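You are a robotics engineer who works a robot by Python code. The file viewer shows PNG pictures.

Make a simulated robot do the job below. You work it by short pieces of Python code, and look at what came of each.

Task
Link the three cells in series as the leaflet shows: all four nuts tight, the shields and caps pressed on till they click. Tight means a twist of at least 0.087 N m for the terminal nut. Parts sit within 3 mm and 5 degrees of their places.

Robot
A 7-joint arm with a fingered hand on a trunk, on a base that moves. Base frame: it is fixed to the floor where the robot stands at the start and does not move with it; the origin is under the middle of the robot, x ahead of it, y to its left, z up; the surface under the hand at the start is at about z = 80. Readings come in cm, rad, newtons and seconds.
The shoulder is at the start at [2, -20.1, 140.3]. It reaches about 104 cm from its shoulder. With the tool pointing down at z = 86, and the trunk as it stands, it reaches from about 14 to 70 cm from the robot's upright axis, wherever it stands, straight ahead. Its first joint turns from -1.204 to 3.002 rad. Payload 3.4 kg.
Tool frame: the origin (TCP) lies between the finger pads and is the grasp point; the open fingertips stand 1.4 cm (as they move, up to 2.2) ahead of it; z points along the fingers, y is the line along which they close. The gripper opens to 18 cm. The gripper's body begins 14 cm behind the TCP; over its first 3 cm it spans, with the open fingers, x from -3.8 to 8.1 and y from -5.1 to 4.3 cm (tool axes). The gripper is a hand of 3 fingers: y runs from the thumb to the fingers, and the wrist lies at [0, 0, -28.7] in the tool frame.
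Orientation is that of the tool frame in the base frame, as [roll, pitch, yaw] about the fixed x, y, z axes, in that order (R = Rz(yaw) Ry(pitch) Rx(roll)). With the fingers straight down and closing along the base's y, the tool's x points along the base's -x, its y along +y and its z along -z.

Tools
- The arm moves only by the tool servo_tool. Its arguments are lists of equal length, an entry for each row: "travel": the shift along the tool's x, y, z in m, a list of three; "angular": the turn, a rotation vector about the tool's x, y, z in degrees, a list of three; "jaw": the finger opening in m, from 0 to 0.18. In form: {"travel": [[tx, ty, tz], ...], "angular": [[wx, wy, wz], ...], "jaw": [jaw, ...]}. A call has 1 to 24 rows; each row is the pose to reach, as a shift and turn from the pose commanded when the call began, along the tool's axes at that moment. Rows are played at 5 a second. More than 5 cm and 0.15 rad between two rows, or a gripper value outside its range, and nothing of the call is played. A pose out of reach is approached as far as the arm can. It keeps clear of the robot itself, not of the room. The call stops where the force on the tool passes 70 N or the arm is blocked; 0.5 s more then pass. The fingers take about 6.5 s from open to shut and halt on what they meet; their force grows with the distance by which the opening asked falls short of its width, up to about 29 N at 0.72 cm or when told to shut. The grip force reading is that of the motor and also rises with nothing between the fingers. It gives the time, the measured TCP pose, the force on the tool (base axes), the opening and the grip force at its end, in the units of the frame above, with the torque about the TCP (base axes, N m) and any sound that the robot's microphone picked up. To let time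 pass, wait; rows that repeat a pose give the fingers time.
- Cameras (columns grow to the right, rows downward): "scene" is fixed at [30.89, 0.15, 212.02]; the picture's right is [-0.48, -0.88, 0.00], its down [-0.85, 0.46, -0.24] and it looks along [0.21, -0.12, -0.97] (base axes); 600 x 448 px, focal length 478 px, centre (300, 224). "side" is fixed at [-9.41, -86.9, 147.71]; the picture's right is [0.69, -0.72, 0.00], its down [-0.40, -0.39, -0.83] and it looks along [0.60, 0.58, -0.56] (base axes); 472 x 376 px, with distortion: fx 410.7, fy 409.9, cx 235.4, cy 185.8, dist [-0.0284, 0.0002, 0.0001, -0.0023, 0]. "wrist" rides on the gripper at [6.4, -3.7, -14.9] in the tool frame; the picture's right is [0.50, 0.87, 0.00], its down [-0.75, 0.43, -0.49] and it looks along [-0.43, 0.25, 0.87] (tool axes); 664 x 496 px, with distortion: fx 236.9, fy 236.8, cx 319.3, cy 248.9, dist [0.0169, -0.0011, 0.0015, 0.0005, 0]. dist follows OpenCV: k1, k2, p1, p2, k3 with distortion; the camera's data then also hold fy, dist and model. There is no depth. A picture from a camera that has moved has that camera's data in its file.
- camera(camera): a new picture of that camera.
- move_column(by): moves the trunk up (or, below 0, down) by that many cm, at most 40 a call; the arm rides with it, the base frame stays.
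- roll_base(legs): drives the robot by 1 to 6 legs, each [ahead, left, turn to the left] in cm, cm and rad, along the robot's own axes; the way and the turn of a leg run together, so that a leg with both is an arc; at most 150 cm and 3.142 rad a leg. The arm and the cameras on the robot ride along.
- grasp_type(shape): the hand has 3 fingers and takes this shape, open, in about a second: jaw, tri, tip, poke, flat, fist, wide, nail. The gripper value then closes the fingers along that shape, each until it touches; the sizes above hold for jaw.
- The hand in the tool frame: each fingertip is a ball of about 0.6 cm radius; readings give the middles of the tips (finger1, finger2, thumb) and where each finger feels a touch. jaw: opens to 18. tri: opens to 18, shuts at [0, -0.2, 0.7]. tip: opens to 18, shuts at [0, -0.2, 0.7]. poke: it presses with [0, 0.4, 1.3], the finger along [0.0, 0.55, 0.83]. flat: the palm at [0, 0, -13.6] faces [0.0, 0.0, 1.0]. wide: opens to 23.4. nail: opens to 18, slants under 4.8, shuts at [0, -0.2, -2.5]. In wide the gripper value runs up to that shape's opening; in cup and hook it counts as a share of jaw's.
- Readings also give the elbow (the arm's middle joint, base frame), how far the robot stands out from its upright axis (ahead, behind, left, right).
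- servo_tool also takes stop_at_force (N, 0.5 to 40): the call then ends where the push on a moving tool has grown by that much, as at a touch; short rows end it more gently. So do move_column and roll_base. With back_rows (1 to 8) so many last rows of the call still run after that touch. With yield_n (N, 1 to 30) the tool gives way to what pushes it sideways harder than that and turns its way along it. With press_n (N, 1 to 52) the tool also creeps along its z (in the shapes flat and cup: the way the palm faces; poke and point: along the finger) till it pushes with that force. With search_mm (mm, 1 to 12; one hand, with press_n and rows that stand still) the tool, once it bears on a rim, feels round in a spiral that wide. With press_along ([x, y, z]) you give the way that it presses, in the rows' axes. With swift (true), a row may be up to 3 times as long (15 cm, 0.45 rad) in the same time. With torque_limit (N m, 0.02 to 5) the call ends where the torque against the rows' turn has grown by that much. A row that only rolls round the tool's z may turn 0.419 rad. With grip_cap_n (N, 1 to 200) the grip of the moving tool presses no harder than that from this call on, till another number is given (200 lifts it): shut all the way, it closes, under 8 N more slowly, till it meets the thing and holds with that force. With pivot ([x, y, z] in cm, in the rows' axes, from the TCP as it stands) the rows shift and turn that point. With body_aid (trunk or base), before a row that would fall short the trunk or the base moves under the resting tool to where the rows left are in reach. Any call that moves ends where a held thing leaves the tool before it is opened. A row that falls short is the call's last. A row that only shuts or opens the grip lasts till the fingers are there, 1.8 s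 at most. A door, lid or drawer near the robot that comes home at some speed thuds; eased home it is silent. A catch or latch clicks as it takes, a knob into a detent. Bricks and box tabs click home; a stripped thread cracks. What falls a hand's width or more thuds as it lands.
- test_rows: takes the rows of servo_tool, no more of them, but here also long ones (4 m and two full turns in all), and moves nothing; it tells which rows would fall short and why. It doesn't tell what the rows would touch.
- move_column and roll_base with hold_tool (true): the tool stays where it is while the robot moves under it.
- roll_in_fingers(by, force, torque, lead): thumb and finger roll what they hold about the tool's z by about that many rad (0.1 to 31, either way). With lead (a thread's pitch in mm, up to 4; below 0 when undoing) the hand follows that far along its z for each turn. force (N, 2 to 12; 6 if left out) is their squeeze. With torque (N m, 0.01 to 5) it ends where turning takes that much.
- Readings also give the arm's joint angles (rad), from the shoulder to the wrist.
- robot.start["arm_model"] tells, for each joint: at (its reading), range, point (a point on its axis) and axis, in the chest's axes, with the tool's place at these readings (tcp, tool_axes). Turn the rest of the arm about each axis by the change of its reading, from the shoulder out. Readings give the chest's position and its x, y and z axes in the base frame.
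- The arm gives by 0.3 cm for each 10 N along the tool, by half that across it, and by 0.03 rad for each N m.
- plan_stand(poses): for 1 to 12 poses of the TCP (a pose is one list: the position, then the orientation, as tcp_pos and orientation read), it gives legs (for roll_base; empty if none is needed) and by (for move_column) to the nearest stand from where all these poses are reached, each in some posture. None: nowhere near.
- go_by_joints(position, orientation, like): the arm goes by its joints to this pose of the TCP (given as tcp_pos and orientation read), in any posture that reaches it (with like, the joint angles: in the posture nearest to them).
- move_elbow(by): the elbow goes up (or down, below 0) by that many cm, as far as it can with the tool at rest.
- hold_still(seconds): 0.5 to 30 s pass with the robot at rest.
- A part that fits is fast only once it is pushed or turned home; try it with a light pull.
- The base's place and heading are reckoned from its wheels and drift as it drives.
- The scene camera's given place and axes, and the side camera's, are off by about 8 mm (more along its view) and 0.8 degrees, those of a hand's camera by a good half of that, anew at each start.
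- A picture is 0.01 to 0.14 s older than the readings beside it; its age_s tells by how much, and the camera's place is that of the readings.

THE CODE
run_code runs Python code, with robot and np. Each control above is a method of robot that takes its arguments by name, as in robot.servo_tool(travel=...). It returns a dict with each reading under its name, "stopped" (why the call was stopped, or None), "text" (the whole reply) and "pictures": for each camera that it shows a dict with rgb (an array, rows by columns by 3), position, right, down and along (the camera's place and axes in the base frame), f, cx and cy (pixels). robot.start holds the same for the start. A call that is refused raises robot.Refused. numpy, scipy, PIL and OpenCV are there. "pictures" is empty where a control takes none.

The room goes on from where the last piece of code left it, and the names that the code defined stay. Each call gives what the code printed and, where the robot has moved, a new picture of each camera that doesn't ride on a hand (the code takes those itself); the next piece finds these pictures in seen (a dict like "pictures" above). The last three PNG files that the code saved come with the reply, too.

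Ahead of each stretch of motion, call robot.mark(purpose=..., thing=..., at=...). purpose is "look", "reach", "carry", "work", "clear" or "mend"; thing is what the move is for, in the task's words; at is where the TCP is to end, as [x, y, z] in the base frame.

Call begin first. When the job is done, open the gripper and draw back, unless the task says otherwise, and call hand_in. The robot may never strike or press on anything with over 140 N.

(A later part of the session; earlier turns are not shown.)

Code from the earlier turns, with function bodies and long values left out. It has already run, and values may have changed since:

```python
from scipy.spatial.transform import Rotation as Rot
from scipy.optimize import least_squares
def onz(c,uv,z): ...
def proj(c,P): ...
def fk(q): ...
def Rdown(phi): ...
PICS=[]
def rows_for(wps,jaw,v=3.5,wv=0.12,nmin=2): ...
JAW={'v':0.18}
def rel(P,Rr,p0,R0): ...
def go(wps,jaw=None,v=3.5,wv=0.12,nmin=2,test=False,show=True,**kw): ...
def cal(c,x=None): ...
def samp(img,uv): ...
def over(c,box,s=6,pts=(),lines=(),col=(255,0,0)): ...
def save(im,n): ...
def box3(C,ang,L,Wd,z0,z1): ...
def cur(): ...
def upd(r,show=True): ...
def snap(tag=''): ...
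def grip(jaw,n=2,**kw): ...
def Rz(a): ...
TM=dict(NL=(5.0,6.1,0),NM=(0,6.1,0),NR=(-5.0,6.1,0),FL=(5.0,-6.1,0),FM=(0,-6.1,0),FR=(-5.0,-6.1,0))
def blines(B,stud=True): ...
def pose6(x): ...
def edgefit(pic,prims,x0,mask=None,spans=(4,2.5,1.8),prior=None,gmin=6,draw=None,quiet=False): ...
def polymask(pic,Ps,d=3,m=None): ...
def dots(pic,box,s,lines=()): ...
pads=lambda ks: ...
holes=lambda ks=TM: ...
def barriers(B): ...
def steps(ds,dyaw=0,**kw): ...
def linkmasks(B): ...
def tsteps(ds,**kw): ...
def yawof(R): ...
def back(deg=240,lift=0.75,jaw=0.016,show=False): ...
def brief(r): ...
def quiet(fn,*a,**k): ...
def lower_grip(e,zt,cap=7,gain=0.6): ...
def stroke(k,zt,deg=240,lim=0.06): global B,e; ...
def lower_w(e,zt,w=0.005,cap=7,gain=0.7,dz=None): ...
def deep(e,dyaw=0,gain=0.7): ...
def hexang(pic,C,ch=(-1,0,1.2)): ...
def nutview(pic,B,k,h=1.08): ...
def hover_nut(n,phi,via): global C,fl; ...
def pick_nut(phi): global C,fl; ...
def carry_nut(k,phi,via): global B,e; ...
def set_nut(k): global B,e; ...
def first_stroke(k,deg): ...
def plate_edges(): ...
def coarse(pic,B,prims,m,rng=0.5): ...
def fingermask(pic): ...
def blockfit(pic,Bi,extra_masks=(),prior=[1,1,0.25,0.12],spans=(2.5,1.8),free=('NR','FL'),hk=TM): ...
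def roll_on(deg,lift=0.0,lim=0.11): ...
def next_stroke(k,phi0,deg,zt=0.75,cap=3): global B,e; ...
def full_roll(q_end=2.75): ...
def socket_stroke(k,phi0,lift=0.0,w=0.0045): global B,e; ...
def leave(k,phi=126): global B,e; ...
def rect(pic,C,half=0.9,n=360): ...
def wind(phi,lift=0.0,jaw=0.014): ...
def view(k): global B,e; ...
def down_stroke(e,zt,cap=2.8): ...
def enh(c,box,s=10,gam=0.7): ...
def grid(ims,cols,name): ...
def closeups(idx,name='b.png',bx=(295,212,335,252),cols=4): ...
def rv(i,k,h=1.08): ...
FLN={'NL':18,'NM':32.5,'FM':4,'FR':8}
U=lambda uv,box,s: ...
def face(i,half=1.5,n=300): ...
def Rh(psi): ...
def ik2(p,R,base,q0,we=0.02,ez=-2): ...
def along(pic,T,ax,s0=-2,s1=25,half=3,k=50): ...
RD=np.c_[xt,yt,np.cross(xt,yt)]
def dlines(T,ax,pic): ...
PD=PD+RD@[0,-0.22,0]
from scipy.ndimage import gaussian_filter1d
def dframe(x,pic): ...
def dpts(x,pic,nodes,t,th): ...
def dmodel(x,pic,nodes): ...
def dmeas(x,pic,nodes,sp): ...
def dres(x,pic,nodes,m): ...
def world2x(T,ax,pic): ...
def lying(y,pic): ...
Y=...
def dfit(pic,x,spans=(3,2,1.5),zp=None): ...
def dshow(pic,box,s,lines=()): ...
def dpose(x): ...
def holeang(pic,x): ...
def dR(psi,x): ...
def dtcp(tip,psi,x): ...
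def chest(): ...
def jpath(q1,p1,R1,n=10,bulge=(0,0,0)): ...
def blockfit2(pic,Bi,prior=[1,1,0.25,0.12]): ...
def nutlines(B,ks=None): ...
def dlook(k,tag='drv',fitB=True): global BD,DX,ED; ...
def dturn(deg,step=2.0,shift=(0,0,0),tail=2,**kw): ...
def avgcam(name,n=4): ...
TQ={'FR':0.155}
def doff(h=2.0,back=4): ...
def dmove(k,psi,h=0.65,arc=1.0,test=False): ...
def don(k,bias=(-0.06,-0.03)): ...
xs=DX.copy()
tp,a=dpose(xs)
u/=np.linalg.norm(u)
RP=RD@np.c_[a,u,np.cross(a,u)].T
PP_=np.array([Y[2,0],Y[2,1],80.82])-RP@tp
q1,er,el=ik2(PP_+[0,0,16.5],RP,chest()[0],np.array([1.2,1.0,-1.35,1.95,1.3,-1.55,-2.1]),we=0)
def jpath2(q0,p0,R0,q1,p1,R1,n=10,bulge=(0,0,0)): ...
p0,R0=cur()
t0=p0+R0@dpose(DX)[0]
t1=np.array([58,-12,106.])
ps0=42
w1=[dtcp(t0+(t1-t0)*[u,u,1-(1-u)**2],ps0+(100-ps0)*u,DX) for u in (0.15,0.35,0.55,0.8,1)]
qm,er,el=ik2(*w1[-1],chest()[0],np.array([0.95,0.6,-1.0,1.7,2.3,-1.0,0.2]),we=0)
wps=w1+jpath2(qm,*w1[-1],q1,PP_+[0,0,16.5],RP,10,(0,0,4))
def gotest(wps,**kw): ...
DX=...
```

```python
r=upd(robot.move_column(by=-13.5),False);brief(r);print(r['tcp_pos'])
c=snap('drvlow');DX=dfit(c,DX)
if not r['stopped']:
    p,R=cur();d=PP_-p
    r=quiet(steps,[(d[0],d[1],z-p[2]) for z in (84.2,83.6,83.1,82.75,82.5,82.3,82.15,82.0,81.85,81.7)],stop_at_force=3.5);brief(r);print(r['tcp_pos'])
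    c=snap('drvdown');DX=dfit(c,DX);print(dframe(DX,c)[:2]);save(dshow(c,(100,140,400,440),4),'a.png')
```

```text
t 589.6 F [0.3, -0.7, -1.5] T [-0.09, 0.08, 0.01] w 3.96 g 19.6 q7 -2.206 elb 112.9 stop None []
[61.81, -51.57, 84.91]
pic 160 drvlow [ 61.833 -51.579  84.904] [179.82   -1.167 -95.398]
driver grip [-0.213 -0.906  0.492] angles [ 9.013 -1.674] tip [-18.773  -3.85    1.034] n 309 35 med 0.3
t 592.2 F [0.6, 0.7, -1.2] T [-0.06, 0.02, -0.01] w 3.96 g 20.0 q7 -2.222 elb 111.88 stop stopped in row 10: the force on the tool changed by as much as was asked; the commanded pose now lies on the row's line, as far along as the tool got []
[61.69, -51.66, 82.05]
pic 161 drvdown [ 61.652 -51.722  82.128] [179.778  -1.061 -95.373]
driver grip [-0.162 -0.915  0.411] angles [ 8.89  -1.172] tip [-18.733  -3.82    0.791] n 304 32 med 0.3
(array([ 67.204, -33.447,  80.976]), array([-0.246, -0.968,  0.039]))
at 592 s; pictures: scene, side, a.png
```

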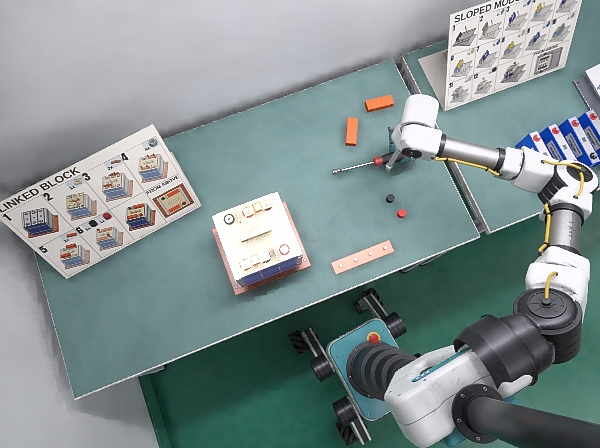

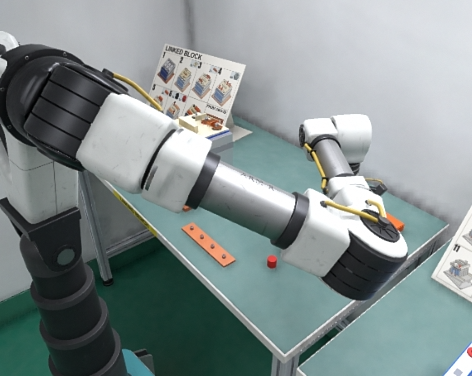

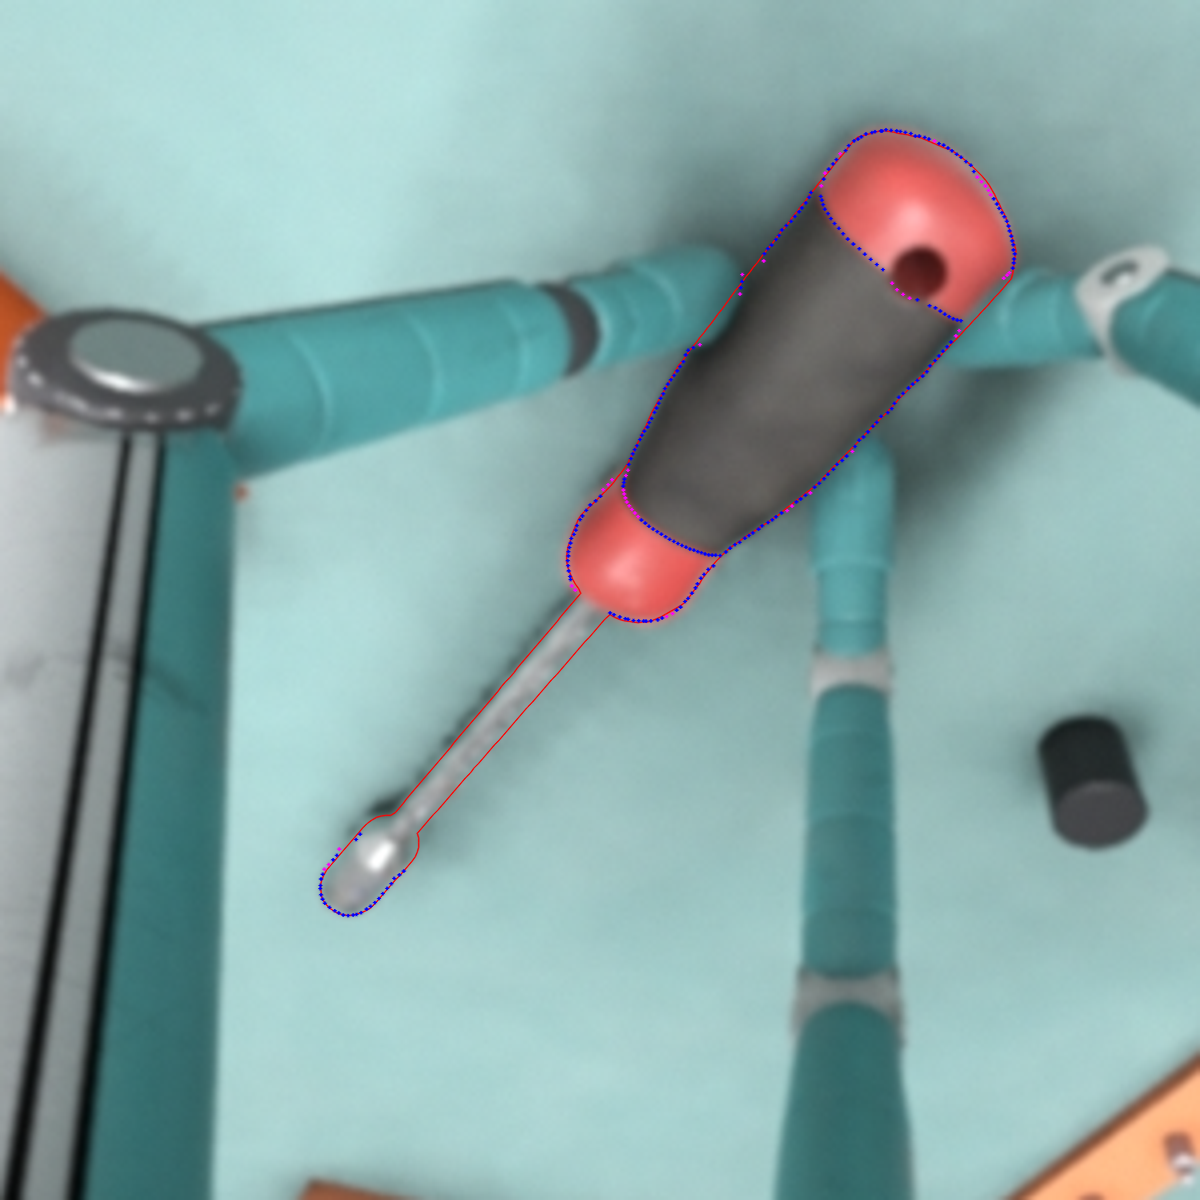

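```python
robot.mark(purpose='clear',thing='nut driver',at=(cur()[0]+[0,0,4]).tolist())
JAW['v']=0.064
r=quiet(tsteps,[(0,0,0.08)]*6);brief(r);print(r['fingertips'],r.get('touch'))
c=snap('drvrel');x=dfit(c,DX,(6,4,2.5,1.5));print(dframe(x,c)[:2],holeang(c,x))
grid([over(c,(170,140,400,400),3),over(PICS[126],(270,140,345,225),9)],2,'a.png')
grid([over(PICS[159],(145,135,240,225),7),over(PICS[131],(145,115,250,215),7)],2,'b.png')
grid([over(PICS[119],(545,95,664,190),6),over(PICS[14],(150,290,235,365),8)],2,'c.png')
```

```text
t 594.4 F [-0.4, 0.0, -0.3] T [0.0, 0.0, 0.0] w 6.42 g 0.0 q7 -2.224 elb 112.21 stop None []
[[3.33, 2.06, 0.73], [-3.35, 1.87, 0.76], [-0.05, -3.87, 0.68]] None
pic 162 drvrel [ 61.538 -51.77   81.869] [179.737  -0.991 -95.411]
driver grip [-0.198 -1.362  0.479] angles [ 8.297 -0.854] tip [-18.799  -4.075   0.757] n 331 32 med 0.32
(array([ 67.362, -33.455,  80.768]), array([-0.237, -0.971,  0.033])) -11.5
at 594 s; pictures: scene, side, a.png, b.png, c.png
```

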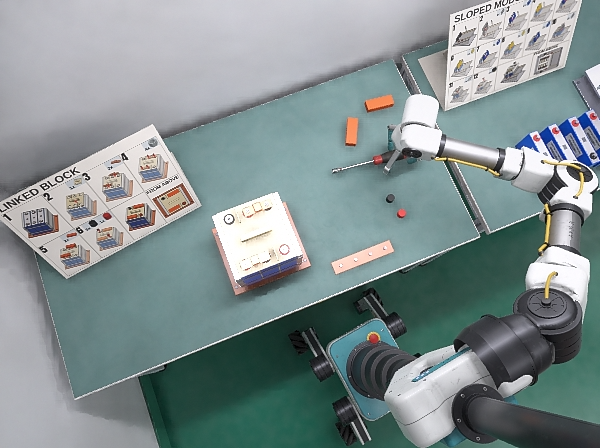

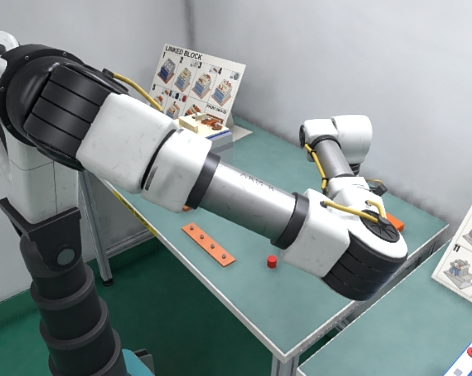

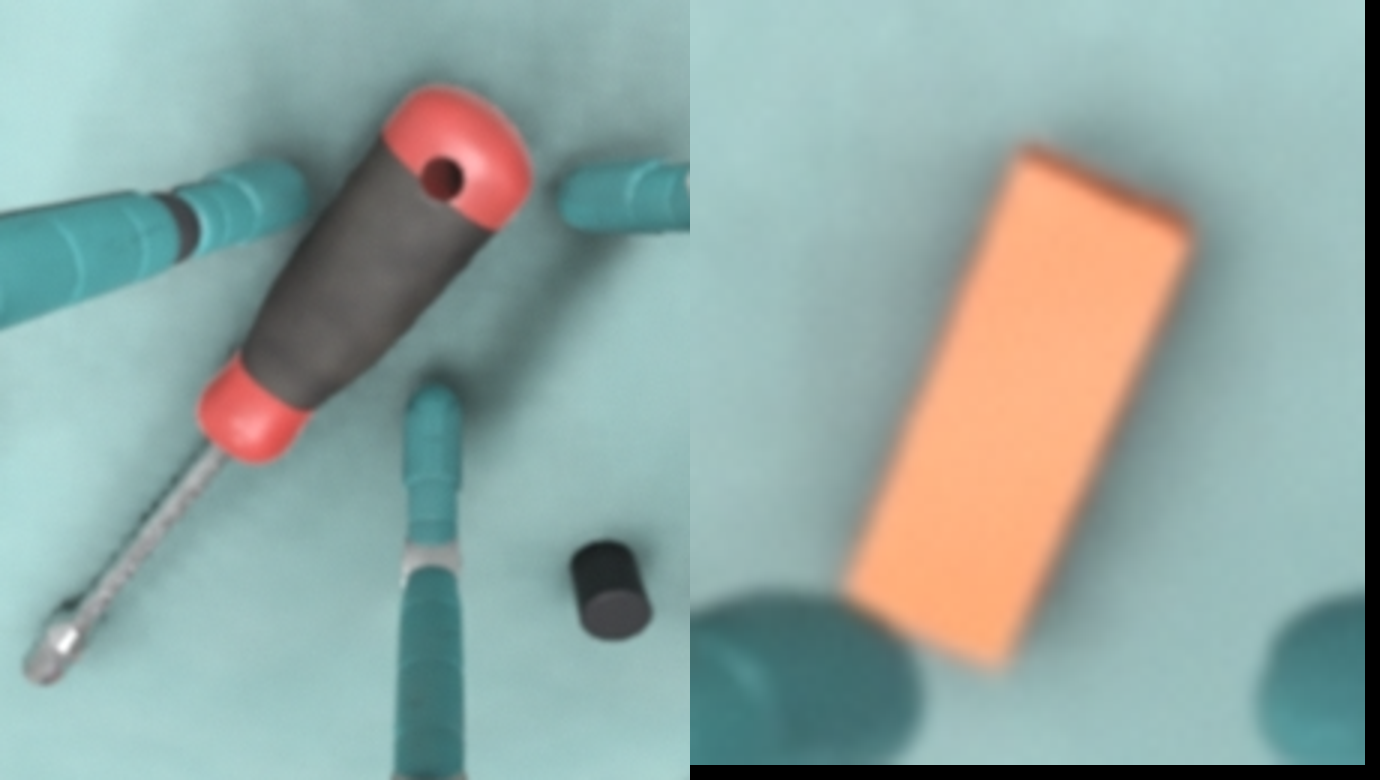

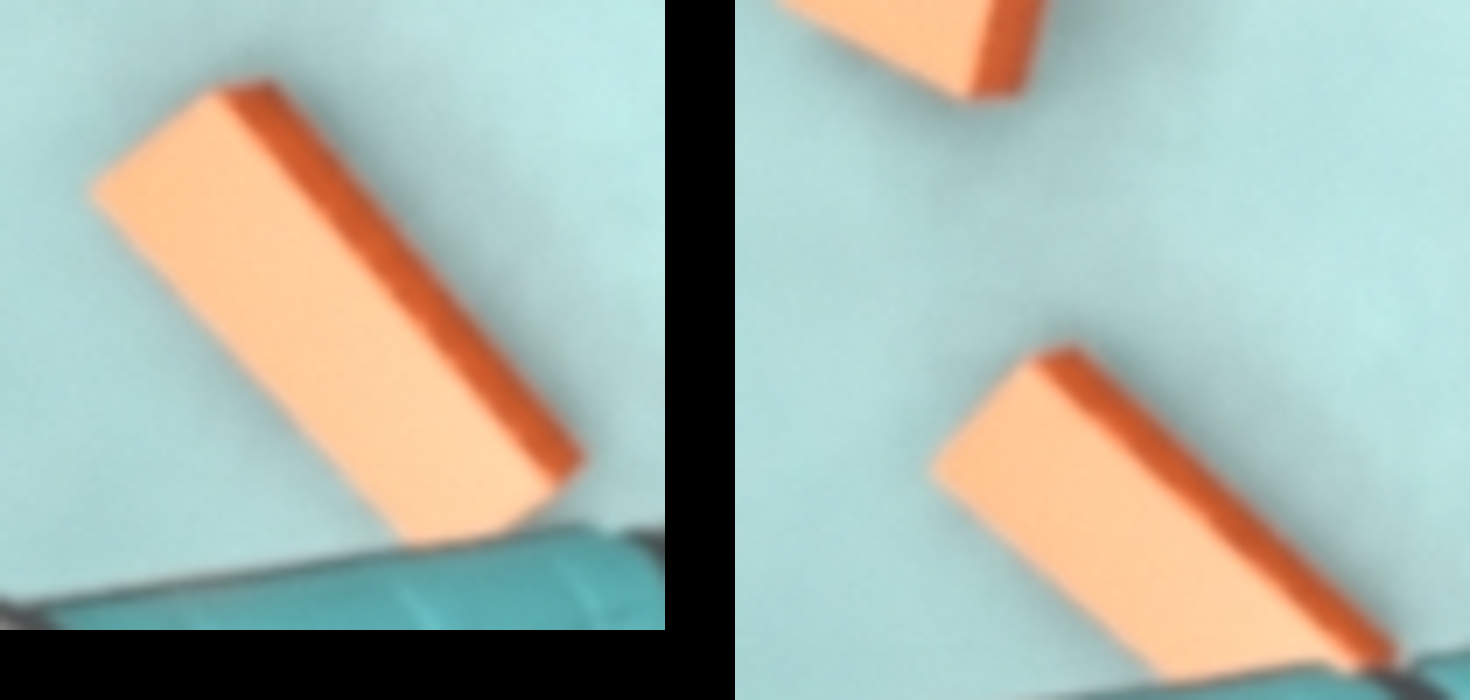

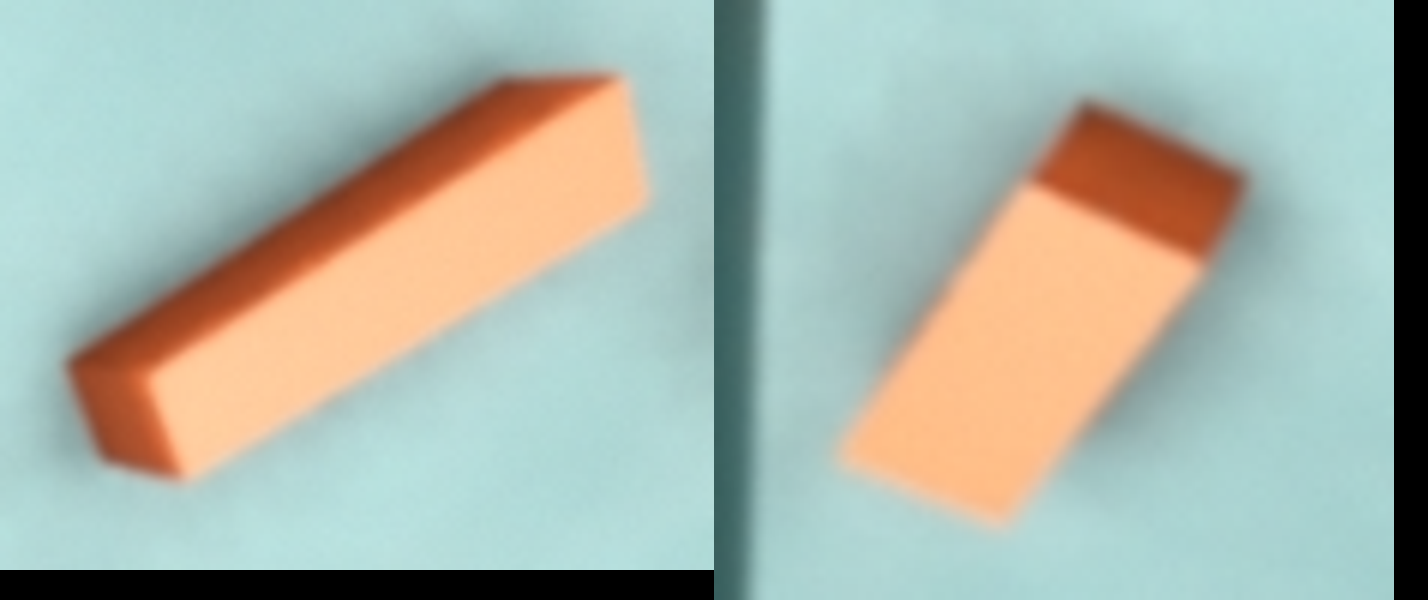

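```python
c=snap('drvrel');x=dfit(c,x,(8,6,4,2.5,1.5));print(dframe(x,c)[:2],holeang(c,x))
i0=over(c,(170,140,400,400),3)
# shield: box model fit
def boxedges(dim):
    l,w,h=dim[0]/2,dim[1]/2,dim[2];E=[];cs=[(-l,-w),(l,-w),(l,w),(-l,w)];ns=[(0,-1,0),(1,0,0),(0,1,0),(-1,0,0)]
    for i in range(4):
        a,b=cs[i],cs[(i+1)%4]
        E+=[((*a,0),(*b,0),(0,0,1),ns[i]),((*a,-h),(*b,-h),(0,0,-1),ns[i]),((*b,0),(*b,-h),ns[i],ns[(i+1)%4])]
    return [tuple(np.array(v,float) for v in e) for e in E]
def SR(x): return Rot.from_euler('xyz',[x[4],x[5],x[3]],degrees=True).as_matrix()
def smeas(pic,x,dim,sp,mask):
    cc=cal(pic);R=SR(x);cam=R.T@(cc['position']-x[:3]);out=[]
    for a,b,n1,n2 in boxedges(dim):
        v=[(cam-a)@n/np.linalg.norm(cam-a) for n in (n1,n2)]
        if max(v)<0.12: continue
        m=max(3,int(np.linalg.norm(b-a)/0.12));t=np.linspace(0,1,m+4)[2:-2];P=a+t[:,None]*(b-a);uv=proj(cc,P@R.T+x[:3]);d=uv[-1]-uv[0];d/=np.linalg.norm(d);n=np.array([d[1],-d[0]])
        ss=np.arange(-sp-2,sp+2.01,0.1);Q=uv[:,None]+n*ss[None,:,None]
        g=np.sqrt(sum(gaussian_filter1d(samp(pic['rgb'][...,k].astype(float),Q),6,axis=1,order=1)**2 for k in range(3)))[:,20:-20]*10;s2=ss[20:-20];k=g.argmax(1)
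        E=uv+n*s2[k][:,None];ok=(g.max(1)>7)&(k>0)&(k<len(s2)-1)&(samp(mask.astype(float),E)<0.01)&(uv[:,0]>3)&(uv[:,0]<660)&(uv[:,1]>3)&(uv[:,1]<492)
        out.append(np.c_[P/dim,E,np.tile(n,(len(P),1))][ok])
    return np.vstack(out)
def sres(pic,x,dim,m): return ((proj(cal(pic),(m[:,:3]*dim)@SR(x).T+x[:3])-m[:,3:5])*m[:,5:]).sum(1)
def slines(x,dim): return [np.array([a,b])@SR(x).T+x[:3] for a,b,_,_ in boxedges(dim)]
cc=cal(PICS[126]);cs=np.array([onz(cc,U(u,(270,140),9),82.6) for u in ((328,157),(502,237),(312,675),(150,590))]);print(cs,np.linalg.norm(cs-np.roll(cs,1,0),axis=1))
d=cs[0]+cs[1]-cs[2]-cs[3];S1=np.r_[cs.mean(0),np.degrees(np.arctan2(d[1],d[0])),0,0];dim=np.array([8.4,3.1,2.5])
ids=(126,159,119,14,16,131);XS=np.array([S1[[0,1,3]]]*len(ids));FMK={i:fingermask(PICS[i]) for i in ids}
mk=lambda y,dim:np.array([y[0],y[1],80.1+dim[2],y[2],0,0])
for sp in (5,3,2,1.5):
    ms=[smeas(PICS[i],mk(y,dim),dim,sp,FMK[i]) for y,i in zip(XS,ids)]
    s=least_squares(lambda z:np.concatenate([sres(PICS[i],mk(z[3+3*j:6+3*j],z[:3]),z[:3],ms[j]) for j,i in enumerate(ids)]),np.r_[dim,XS.ravel()],loss='soft_l1',f_scale=0.3);dim=s.x[:3];XS=s.x[3:].reshape(-1,3)
print(dim,XS,np.median(np.abs(s.fun)))
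grid([i0,over(PICS[119],(545,95,664,190),6,(),slines(mk(XS[2],dim),dim),(0,0,255))],2,'a.png')
```

```text
pic 163 drvrel [ 61.538 -51.77   81.869] [179.737  -0.991 -95.411]
driver grip [-0.197 -1.363  0.479] angles [ 8.286 -0.846] tip [-18.799  -4.072   0.754] n 332 32 med 0.33
(array([ 67.359, -33.455,  80.771]), array([-0.237, -0.971,  0.032])) -11.5
[[ 71.024 -43.652  82.6  ]
 [ 72.694 -41.092  82.6  ]
 [ 79.624 -45.617  82.6  ]
 [ 77.581 -48.127  82.6  ]] [7.938 3.056 8.277 3.236]
[8.312 3.133 1.971] [[ 75.522 -44.781 146.307]
 [ 75.736 -44.833 146.358]
 [ 75.527 -44.556 145.681]
 [ 75.813 -44.532 146.058]
 [ 75.639 -44.972 140.406]
 [ 75.632 -44.796 146.285]] 0.1048749677240008
at 594 s; pictures: a.png
```

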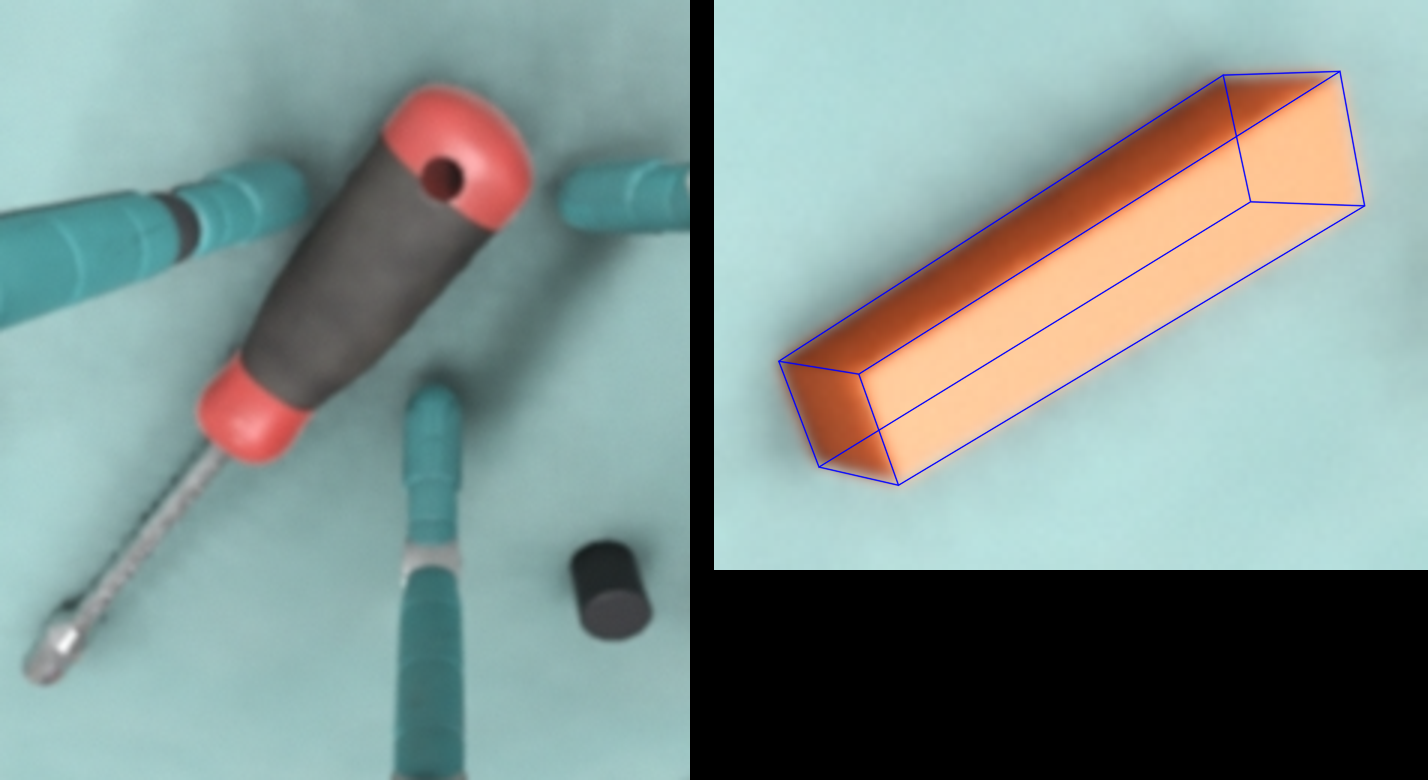

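```python
SDIM=np.array([8.28,3.10,1.98]);S1=np.array([75.68,-44.82,82.08,146.3,0,0])
def sfit(pic,x,spans=(5,3,2,1.5),prior=(5,5,0.15,30,0.01,0.01),extra=None):
    m0=fingermask(pic);x0=x.copy()
    for sp in spans:
        m=smeas(pic,x,SDIM,sp,m0)
        s=least_squares(lambda y:np.r_[sres(pic,y,SDIM,m),np.tile((y-x0)/np.array(prior)*0.1,30)],x,loss='cauchy',f_scale=max(0.3,sp/5));x=s.x
    edgefit.E=m[:,3:5];edgefit.r=s.fun[:len(m)]
    print('shield',x,'n',len(m),'med',np.median(np.abs(edgefit.r)).round(2),'in tool',pic['R'].T@(x[:3]-pic['p']),'dyaw',round((x[3]-yawof(pic['R'])+90)%180-90,1));return x
def stcp(S,h): R=Rdown(S[3]);return S[:3]-R@[0,-0.8,h],R
pg,Rg=stcp(S1,0.05);robot.mark(purpose='reach',thing='shield',at=pg.tolist())
p,R=cur();wps=[(p+[0,0,4.2],R),((68,-48.5,88),205),(pg+[0,0,3],Rg)]
if gotest(wps,wv=0.135):
    r=go(wps,wv=0.135,show=False);brief(r)
    c=snap('sh1hover');S1=sfit(c,S1);save(dots(c,(100,0,500,330),3,slines(S1,SDIM)),'a.png')
```

```text
18 every row is in reach
t 598.4 F [-0.8, 1.0, 0.0] T [-0.02, -0.02, 0.0] w 6.42 g 0.1 q7 -0.384 elb 109.01 stop None []
pic 164 sh1hover [ 76.101 -44.192  85.231] [-179.997   -0.167  146.276]
shield [ 75.564 -44.665  82.142 145.787  -0.     -0.   ] n 188 med 0.16 in tool [ 0.175 -0.691  3.09 ] dyaw -0.5
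at 598 s; pictures: scene, side, a.png
```

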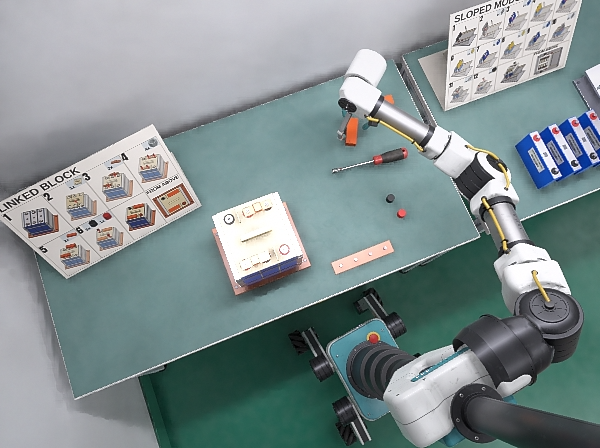

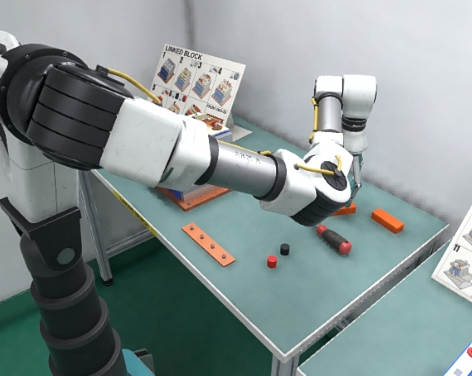

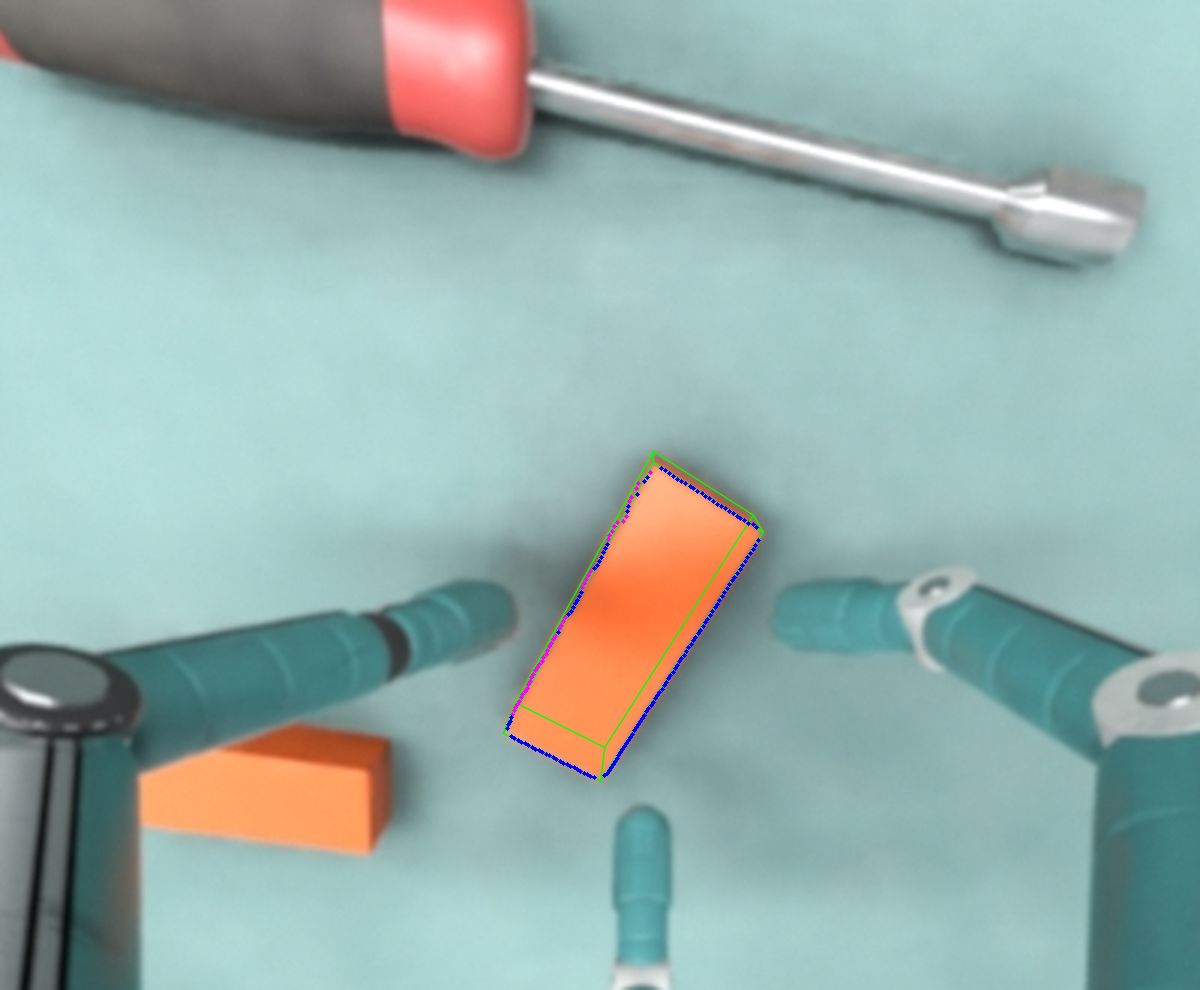

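```python
pg,Rg=stcp(S1,0.05);pg[2]=82.12
r=go([(pg,Rg)],v=1.0,show=False,stop_at_force=5);brief(r)
c0=snap('sh1down');S1=sfit(c0,S1)
if not r['stopped']:
    r=quiet(grip,0.0,4,grip_cap_n=9);brief(r);print(r['fingertips'],r.get('touch'))
    c=snap('sh1grip');S1=sfit(c,S1,(9,6,4,2,1.5))
    grid([over(c0,(220,140,400,320),4),dots(c,(220,140,400,320),4,slines(S1,SDIM))],2,'a.png')
```

```text
t 600.8 F [0.3, 0.0, 0.5] T [-0.01, 0.05, 0.01] w 6.42 g 0.1 q7 -0.387 elb 107.93 stop None []
pic 165 sh1down [ 76.137 -43.844  82.178] [179.833   0.331 145.612]
shield [ 75.555 -44.616  82.212 146.084  -0.     -0.001] n 232 med 0.16 in tool [ 0.044 -0.966 -0.037] dyaw 0.5
t 603.0 F [0.9, -0.1, 0.2] T [-0.02, -0.02, 0.02] w 3.71 g 9.1 q7 -0.386 elb 107.93 stop None []
[[1.6, 1.24, 0.48], [-1.47, 1.23, 0.64], [0.01, -2.6, 0.71]] [[1.61, 0.78, 0.68], [-1.58, 0.83, 0.64], [0.01, -2.33, 0.69]]
pic 166 sh1grip [ 76.241 -43.964  82.266] [179.868   0.42  145.613]
shield [ 75.684 -44.535  82.364 144.908  -0.     -0.001] n 186 med 0.18 in tool [ 0.136 -0.785 -0.101] dyaw -0.7
at 603 s; pictures: scene, side, a.png
```

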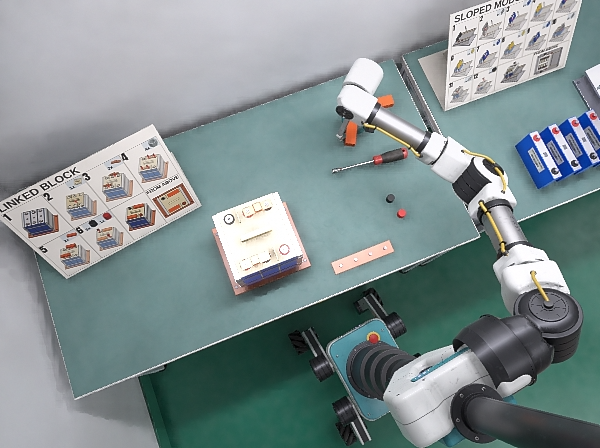

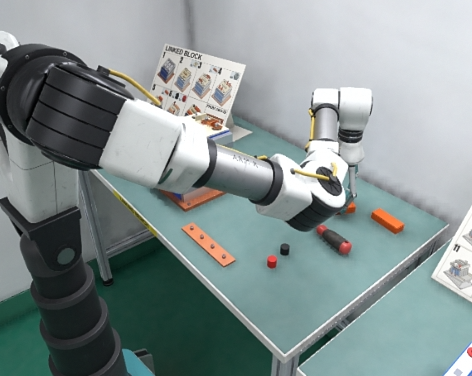

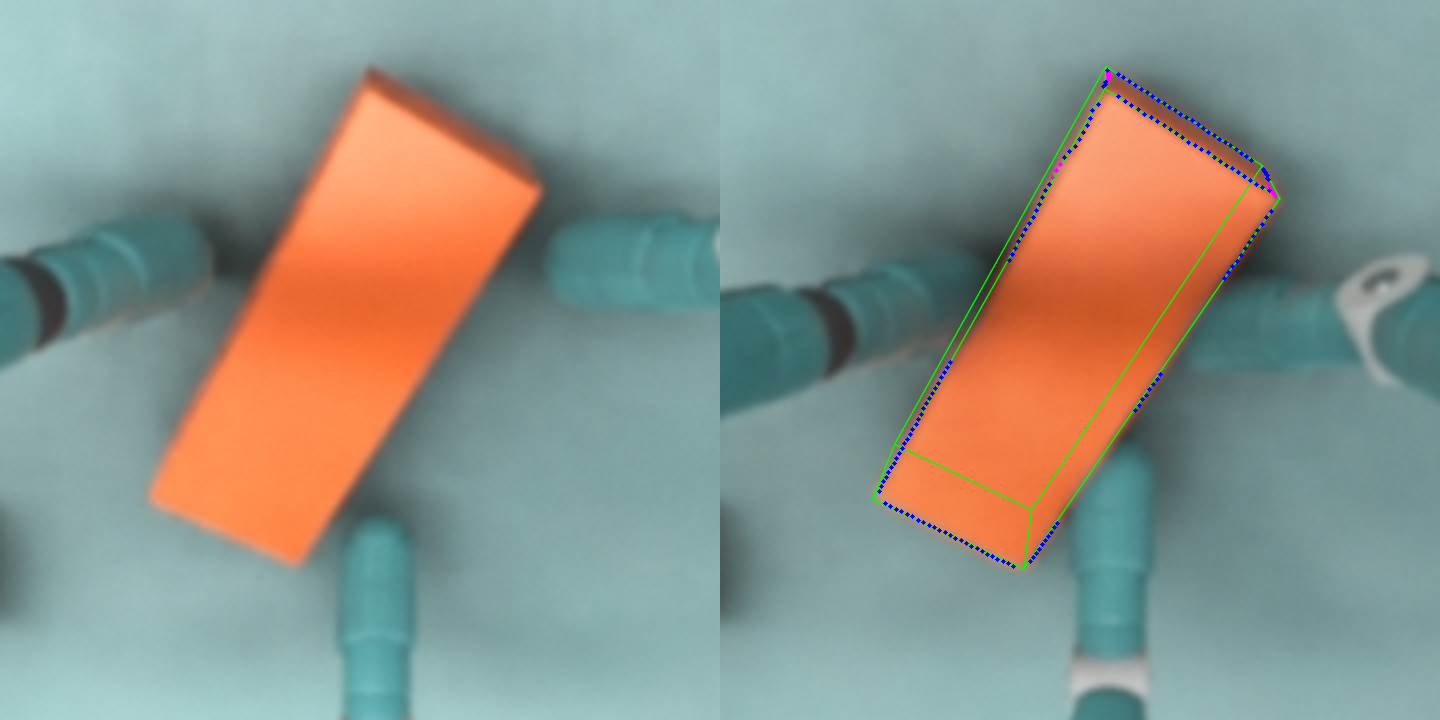

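```python
LK={'F':(-2.5,-6.1,0),'N':(2.5,6.1,0)}
BS=np.array([57.1,-4.68,98.62,83.38])
def inhand(S,c): return c['R'].T@(S[:3]-c['p']),c['R'].T@SR(S)
def fromhand(H,c):
    eu=Rot.from_matrix(c['R']@H[1]).as_euler('xyz',degrees=True);return np.r_[c['p']+c['R']@H[0],eu[2],eu[0],eu[1]]
def splace(k,top,H,B):
    R=Rz(B[3])@H[1].T;return B[:3]+Rz(B[3])@LK[k]+[0,0,top]-R@H[0],R
DONE=[]
def blockfit3(pic,Bi,extra=(),free=('NR','FL'),prior=[1,1,0.25,0.12]):
    fm=fingermask(pic);hk={k:v for k,v in TM.items() if k in FLN or k in free};pr=holes(hk)+pads(free)+plate_edges()
    ex=list(extra)+[box3(Bi[:3]+Rz(Bi[3])@LK[k],Bi[3],8.6,3.4,Bi[2]-0.3,Bi[2]+1.9) for k in DONE]
    Bi=coarse(pic,Bi,pr,polymask(pic,barriers(Bi)+ex,0,fm))
    return edgefit(pic,pr,Bi,polymask(pic,barriers(Bi)+linkmasks(Bi)+ex,1,fm),prior=prior,spans=(2.5,1.8))
def slook(k,tag='sh'):
    global BS,SH,SE,SW
    c=snap(tag);SW=sfit(c,fromhand(SH,c),(3,2,1.5),prior=(2,2,0.1,10,1.0,1.0));SH=inhand(SW,c)
    BS=blockfit3(c,np.r_[BS[:2],98.62,83.38],[box3(SW[:3],SW[3],8.5,3.3,SW[2]-2.05,SW[2]+0.05)])
    SE=BS[:3]+Rz(BS[3])@LK[k]+[0,0,1.7]-SW[:3];print('seat - shield',SE,'yaw err',round(BS[3]-SW[3],2))
    save(dots(c,(130,30,510,400),3,blines(BS)[:6]+slines(SW,SDIM)),'a.png');return c
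SH=inhand(S1,PICS[-1]);ph,Rh_=splace('F',4.1,SH,BS);p,R=cur()
robot.mark(purpose='carry',thing='shield',at=splace('F',1.7,SH,BS)[0].tolist())
wps=[(p+[0,0,3],R),((71,-31,100),118),(ph+[1,-4,2],90),(ph,Rh_)]
if gotest(wps):
    r=go(wps,v=3.2,show=False);brief(r);print(r['fingertips'],r['elbow']);c=slook('F')
```

```text
16 every row is in reach
t 607.1 F [-0.2, -1.1, -0.1] T [0.0, -0.01, 0.03] w 3.72 g 9.3 q7 1.562 elb 127.36 stop None []
[[1.77, 1.11, 0.62], [-1.62, 1.12, 0.59], [0.0, -2.77, 0.71]] [49.56, -41.33, 127.36]
pic 167 sh [ 63.654  -8.004 102.647] [-179.836    0.425   84.057]
shield [ 62.773  -7.797 102.783  83.779  -1.93   -0.585] n 184 med 0.1 in tool [ 0.114 -0.898 -0.134] dyaw -0.3
edgefit [57.104 -4.485 98.664 83.287] n 220 med 0.11
seat - shield [ 0.097  0.116 -2.419] yaw err -0.49
at 607 s; pictures: scene, side, a.png
```

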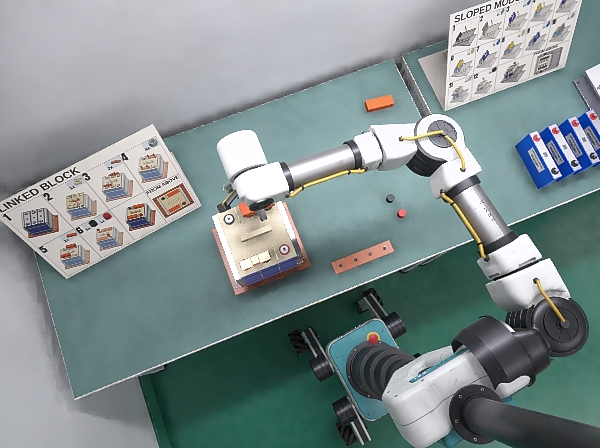

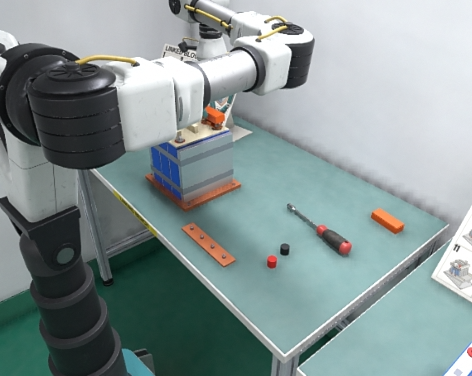

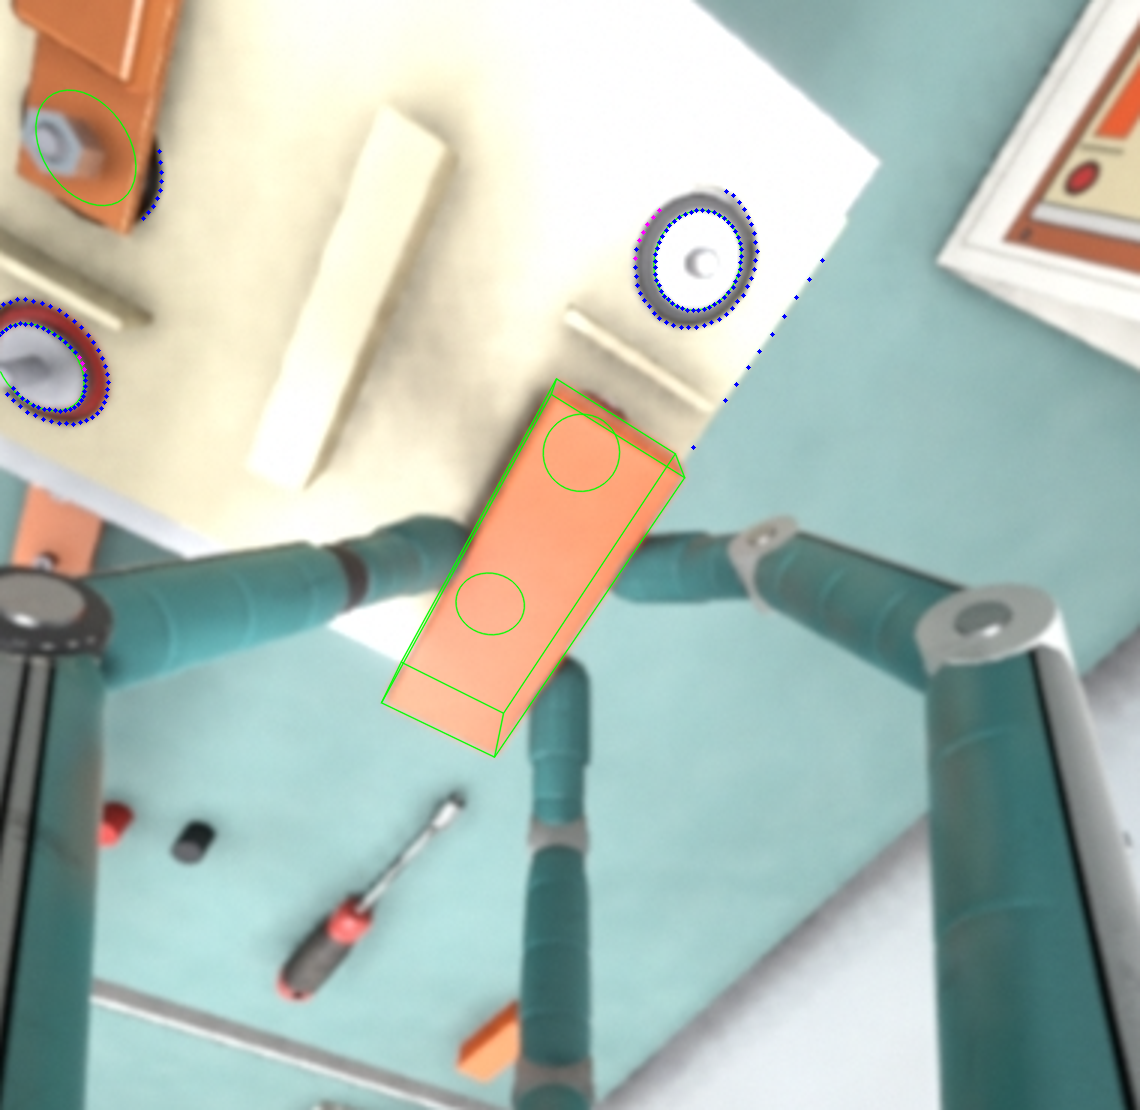

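```python
r=quiet(steps,[(SE[0],SE[1],-z) for z in (0.15,0.45,0.75,1.0,1.2,1.4,1.6,1.8,1.95,2.1,2.25,2.4,2.55,2.7)],dyaw=-0.5,stop_at_force=3);brief(r);print(r['fingertips'],r.get('touch'))
c=slook('F')
```

```text
t 610.4 F [0.1, 1.9, -1.2] T [0.02, 0.05, -0.01] w 3.75 g 9.1 q7 1.566 elb 126.07 stop stopped in row 14: the force on the tool changed by as much as was asked; the commanded pose now lies on the row's line, as far along as the tool got ['heard: snap']
[[1.77, 1.11, 0.62], [-1.62, 1.12, 0.59], [0.0, -2.77, 0.71]] [[1.7, 0.69, 0.61], [-1.61, 0.66, 0.56], [-0.01, -2.41, 0.71]]
pic 168 sh [ 63.739  -7.961 100.413] [-179.637    0.318   83.671]
shield [ 62.84   -7.725 100.569  83.408  -1.997  -1.333] n 176 med 0.15 in tool [ 0.134 -0.921 -0.151] dyaw -0.3
edgefit [57.161 -4.498 98.747 83.315] n 210 med 0.14
seat - shield [ 0.089  0.034 -0.122] yaw err -0.09
at 610 s; pictures: scene, side, a.png
```

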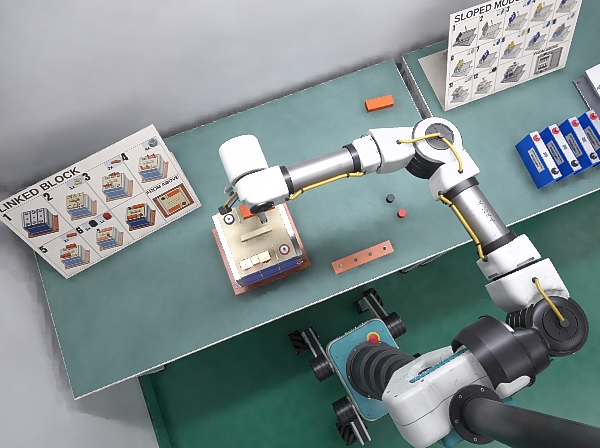

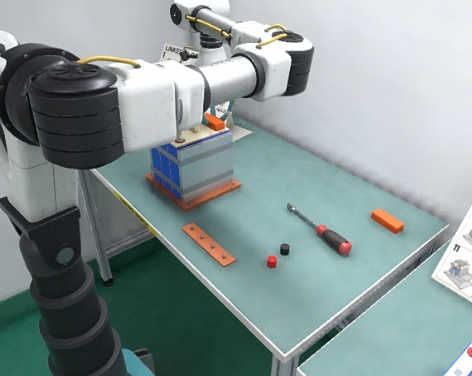

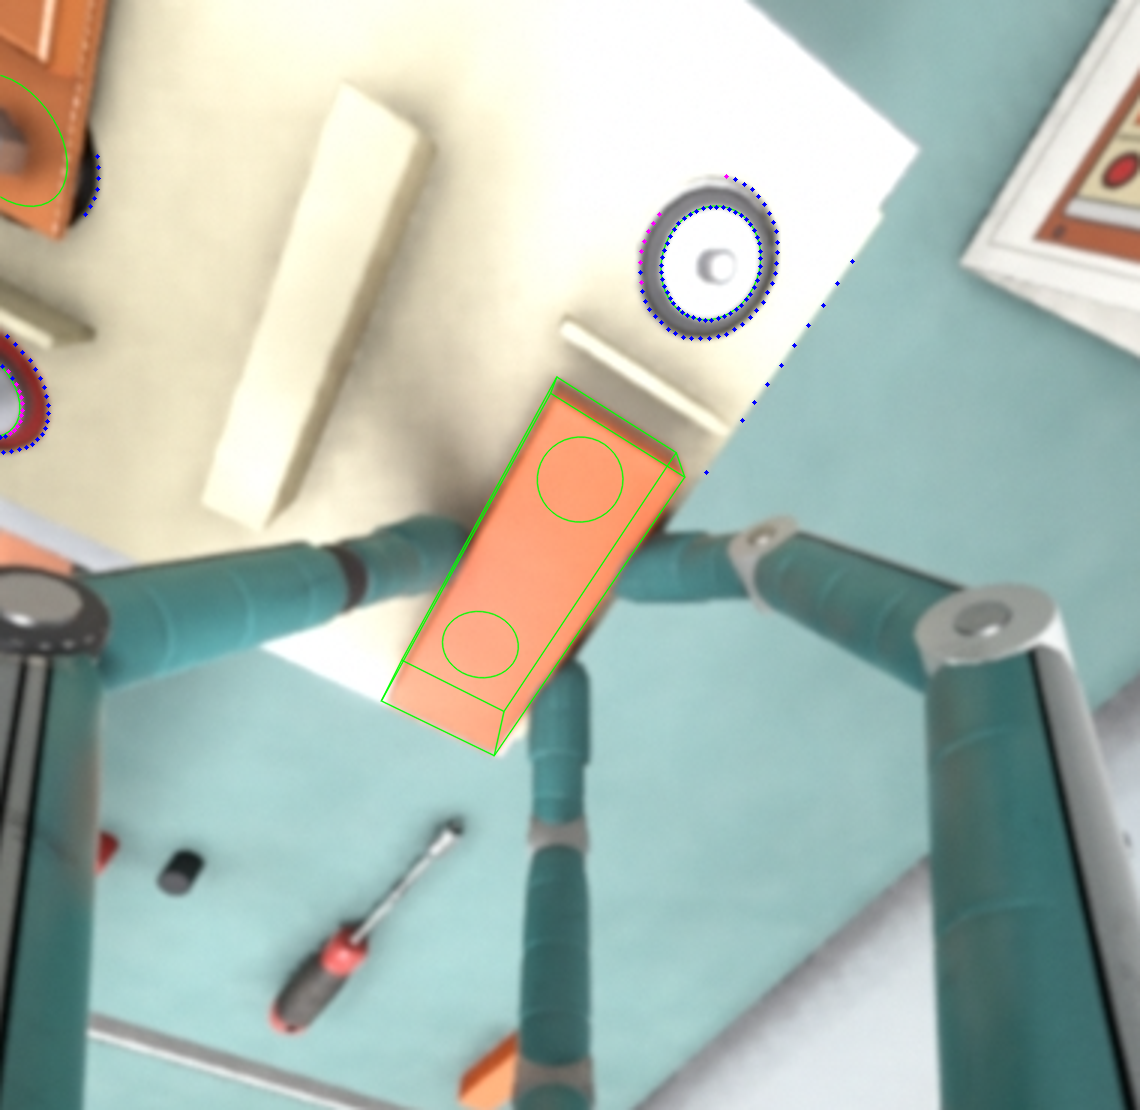

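```python
robot.mark(purpose='work',thing='shield',at=cur()[0].tolist())
r=quiet(steps,[(0,0.03,-z) for z in (0.15,0.3,0.38,0.38,0.38)]);brief(r);print(r['tcp_pos'],r.get('mean force'))
c=slook('F')
```

```text
t 611.4 F [-0.8, -0.4, 4.4] T [0.02, 0.13, 0.0] w 3.81 g 9.2 q7 1.566 elb 125.82 stop None []
[63.84, -7.89, 100.31] [-0.35, -0.19, 4.96]
pic 169 sh [ 63.736  -8.072 100.265] [-179.642    0.34    83.556]
shield [ 62.846  -7.824 100.518  83.306  -1.746  -0.946] n 178 med 0.17 in tool [ 0.145 -0.914 -0.248] dyaw -0.3
edgefit [57.171 -4.604 98.694 83.255] n 211 med 0.17
seat - shield [ 0.09   0.02  -0.124] yaw err -0.05
at 611 s; pictures: scene, side, a.png
```

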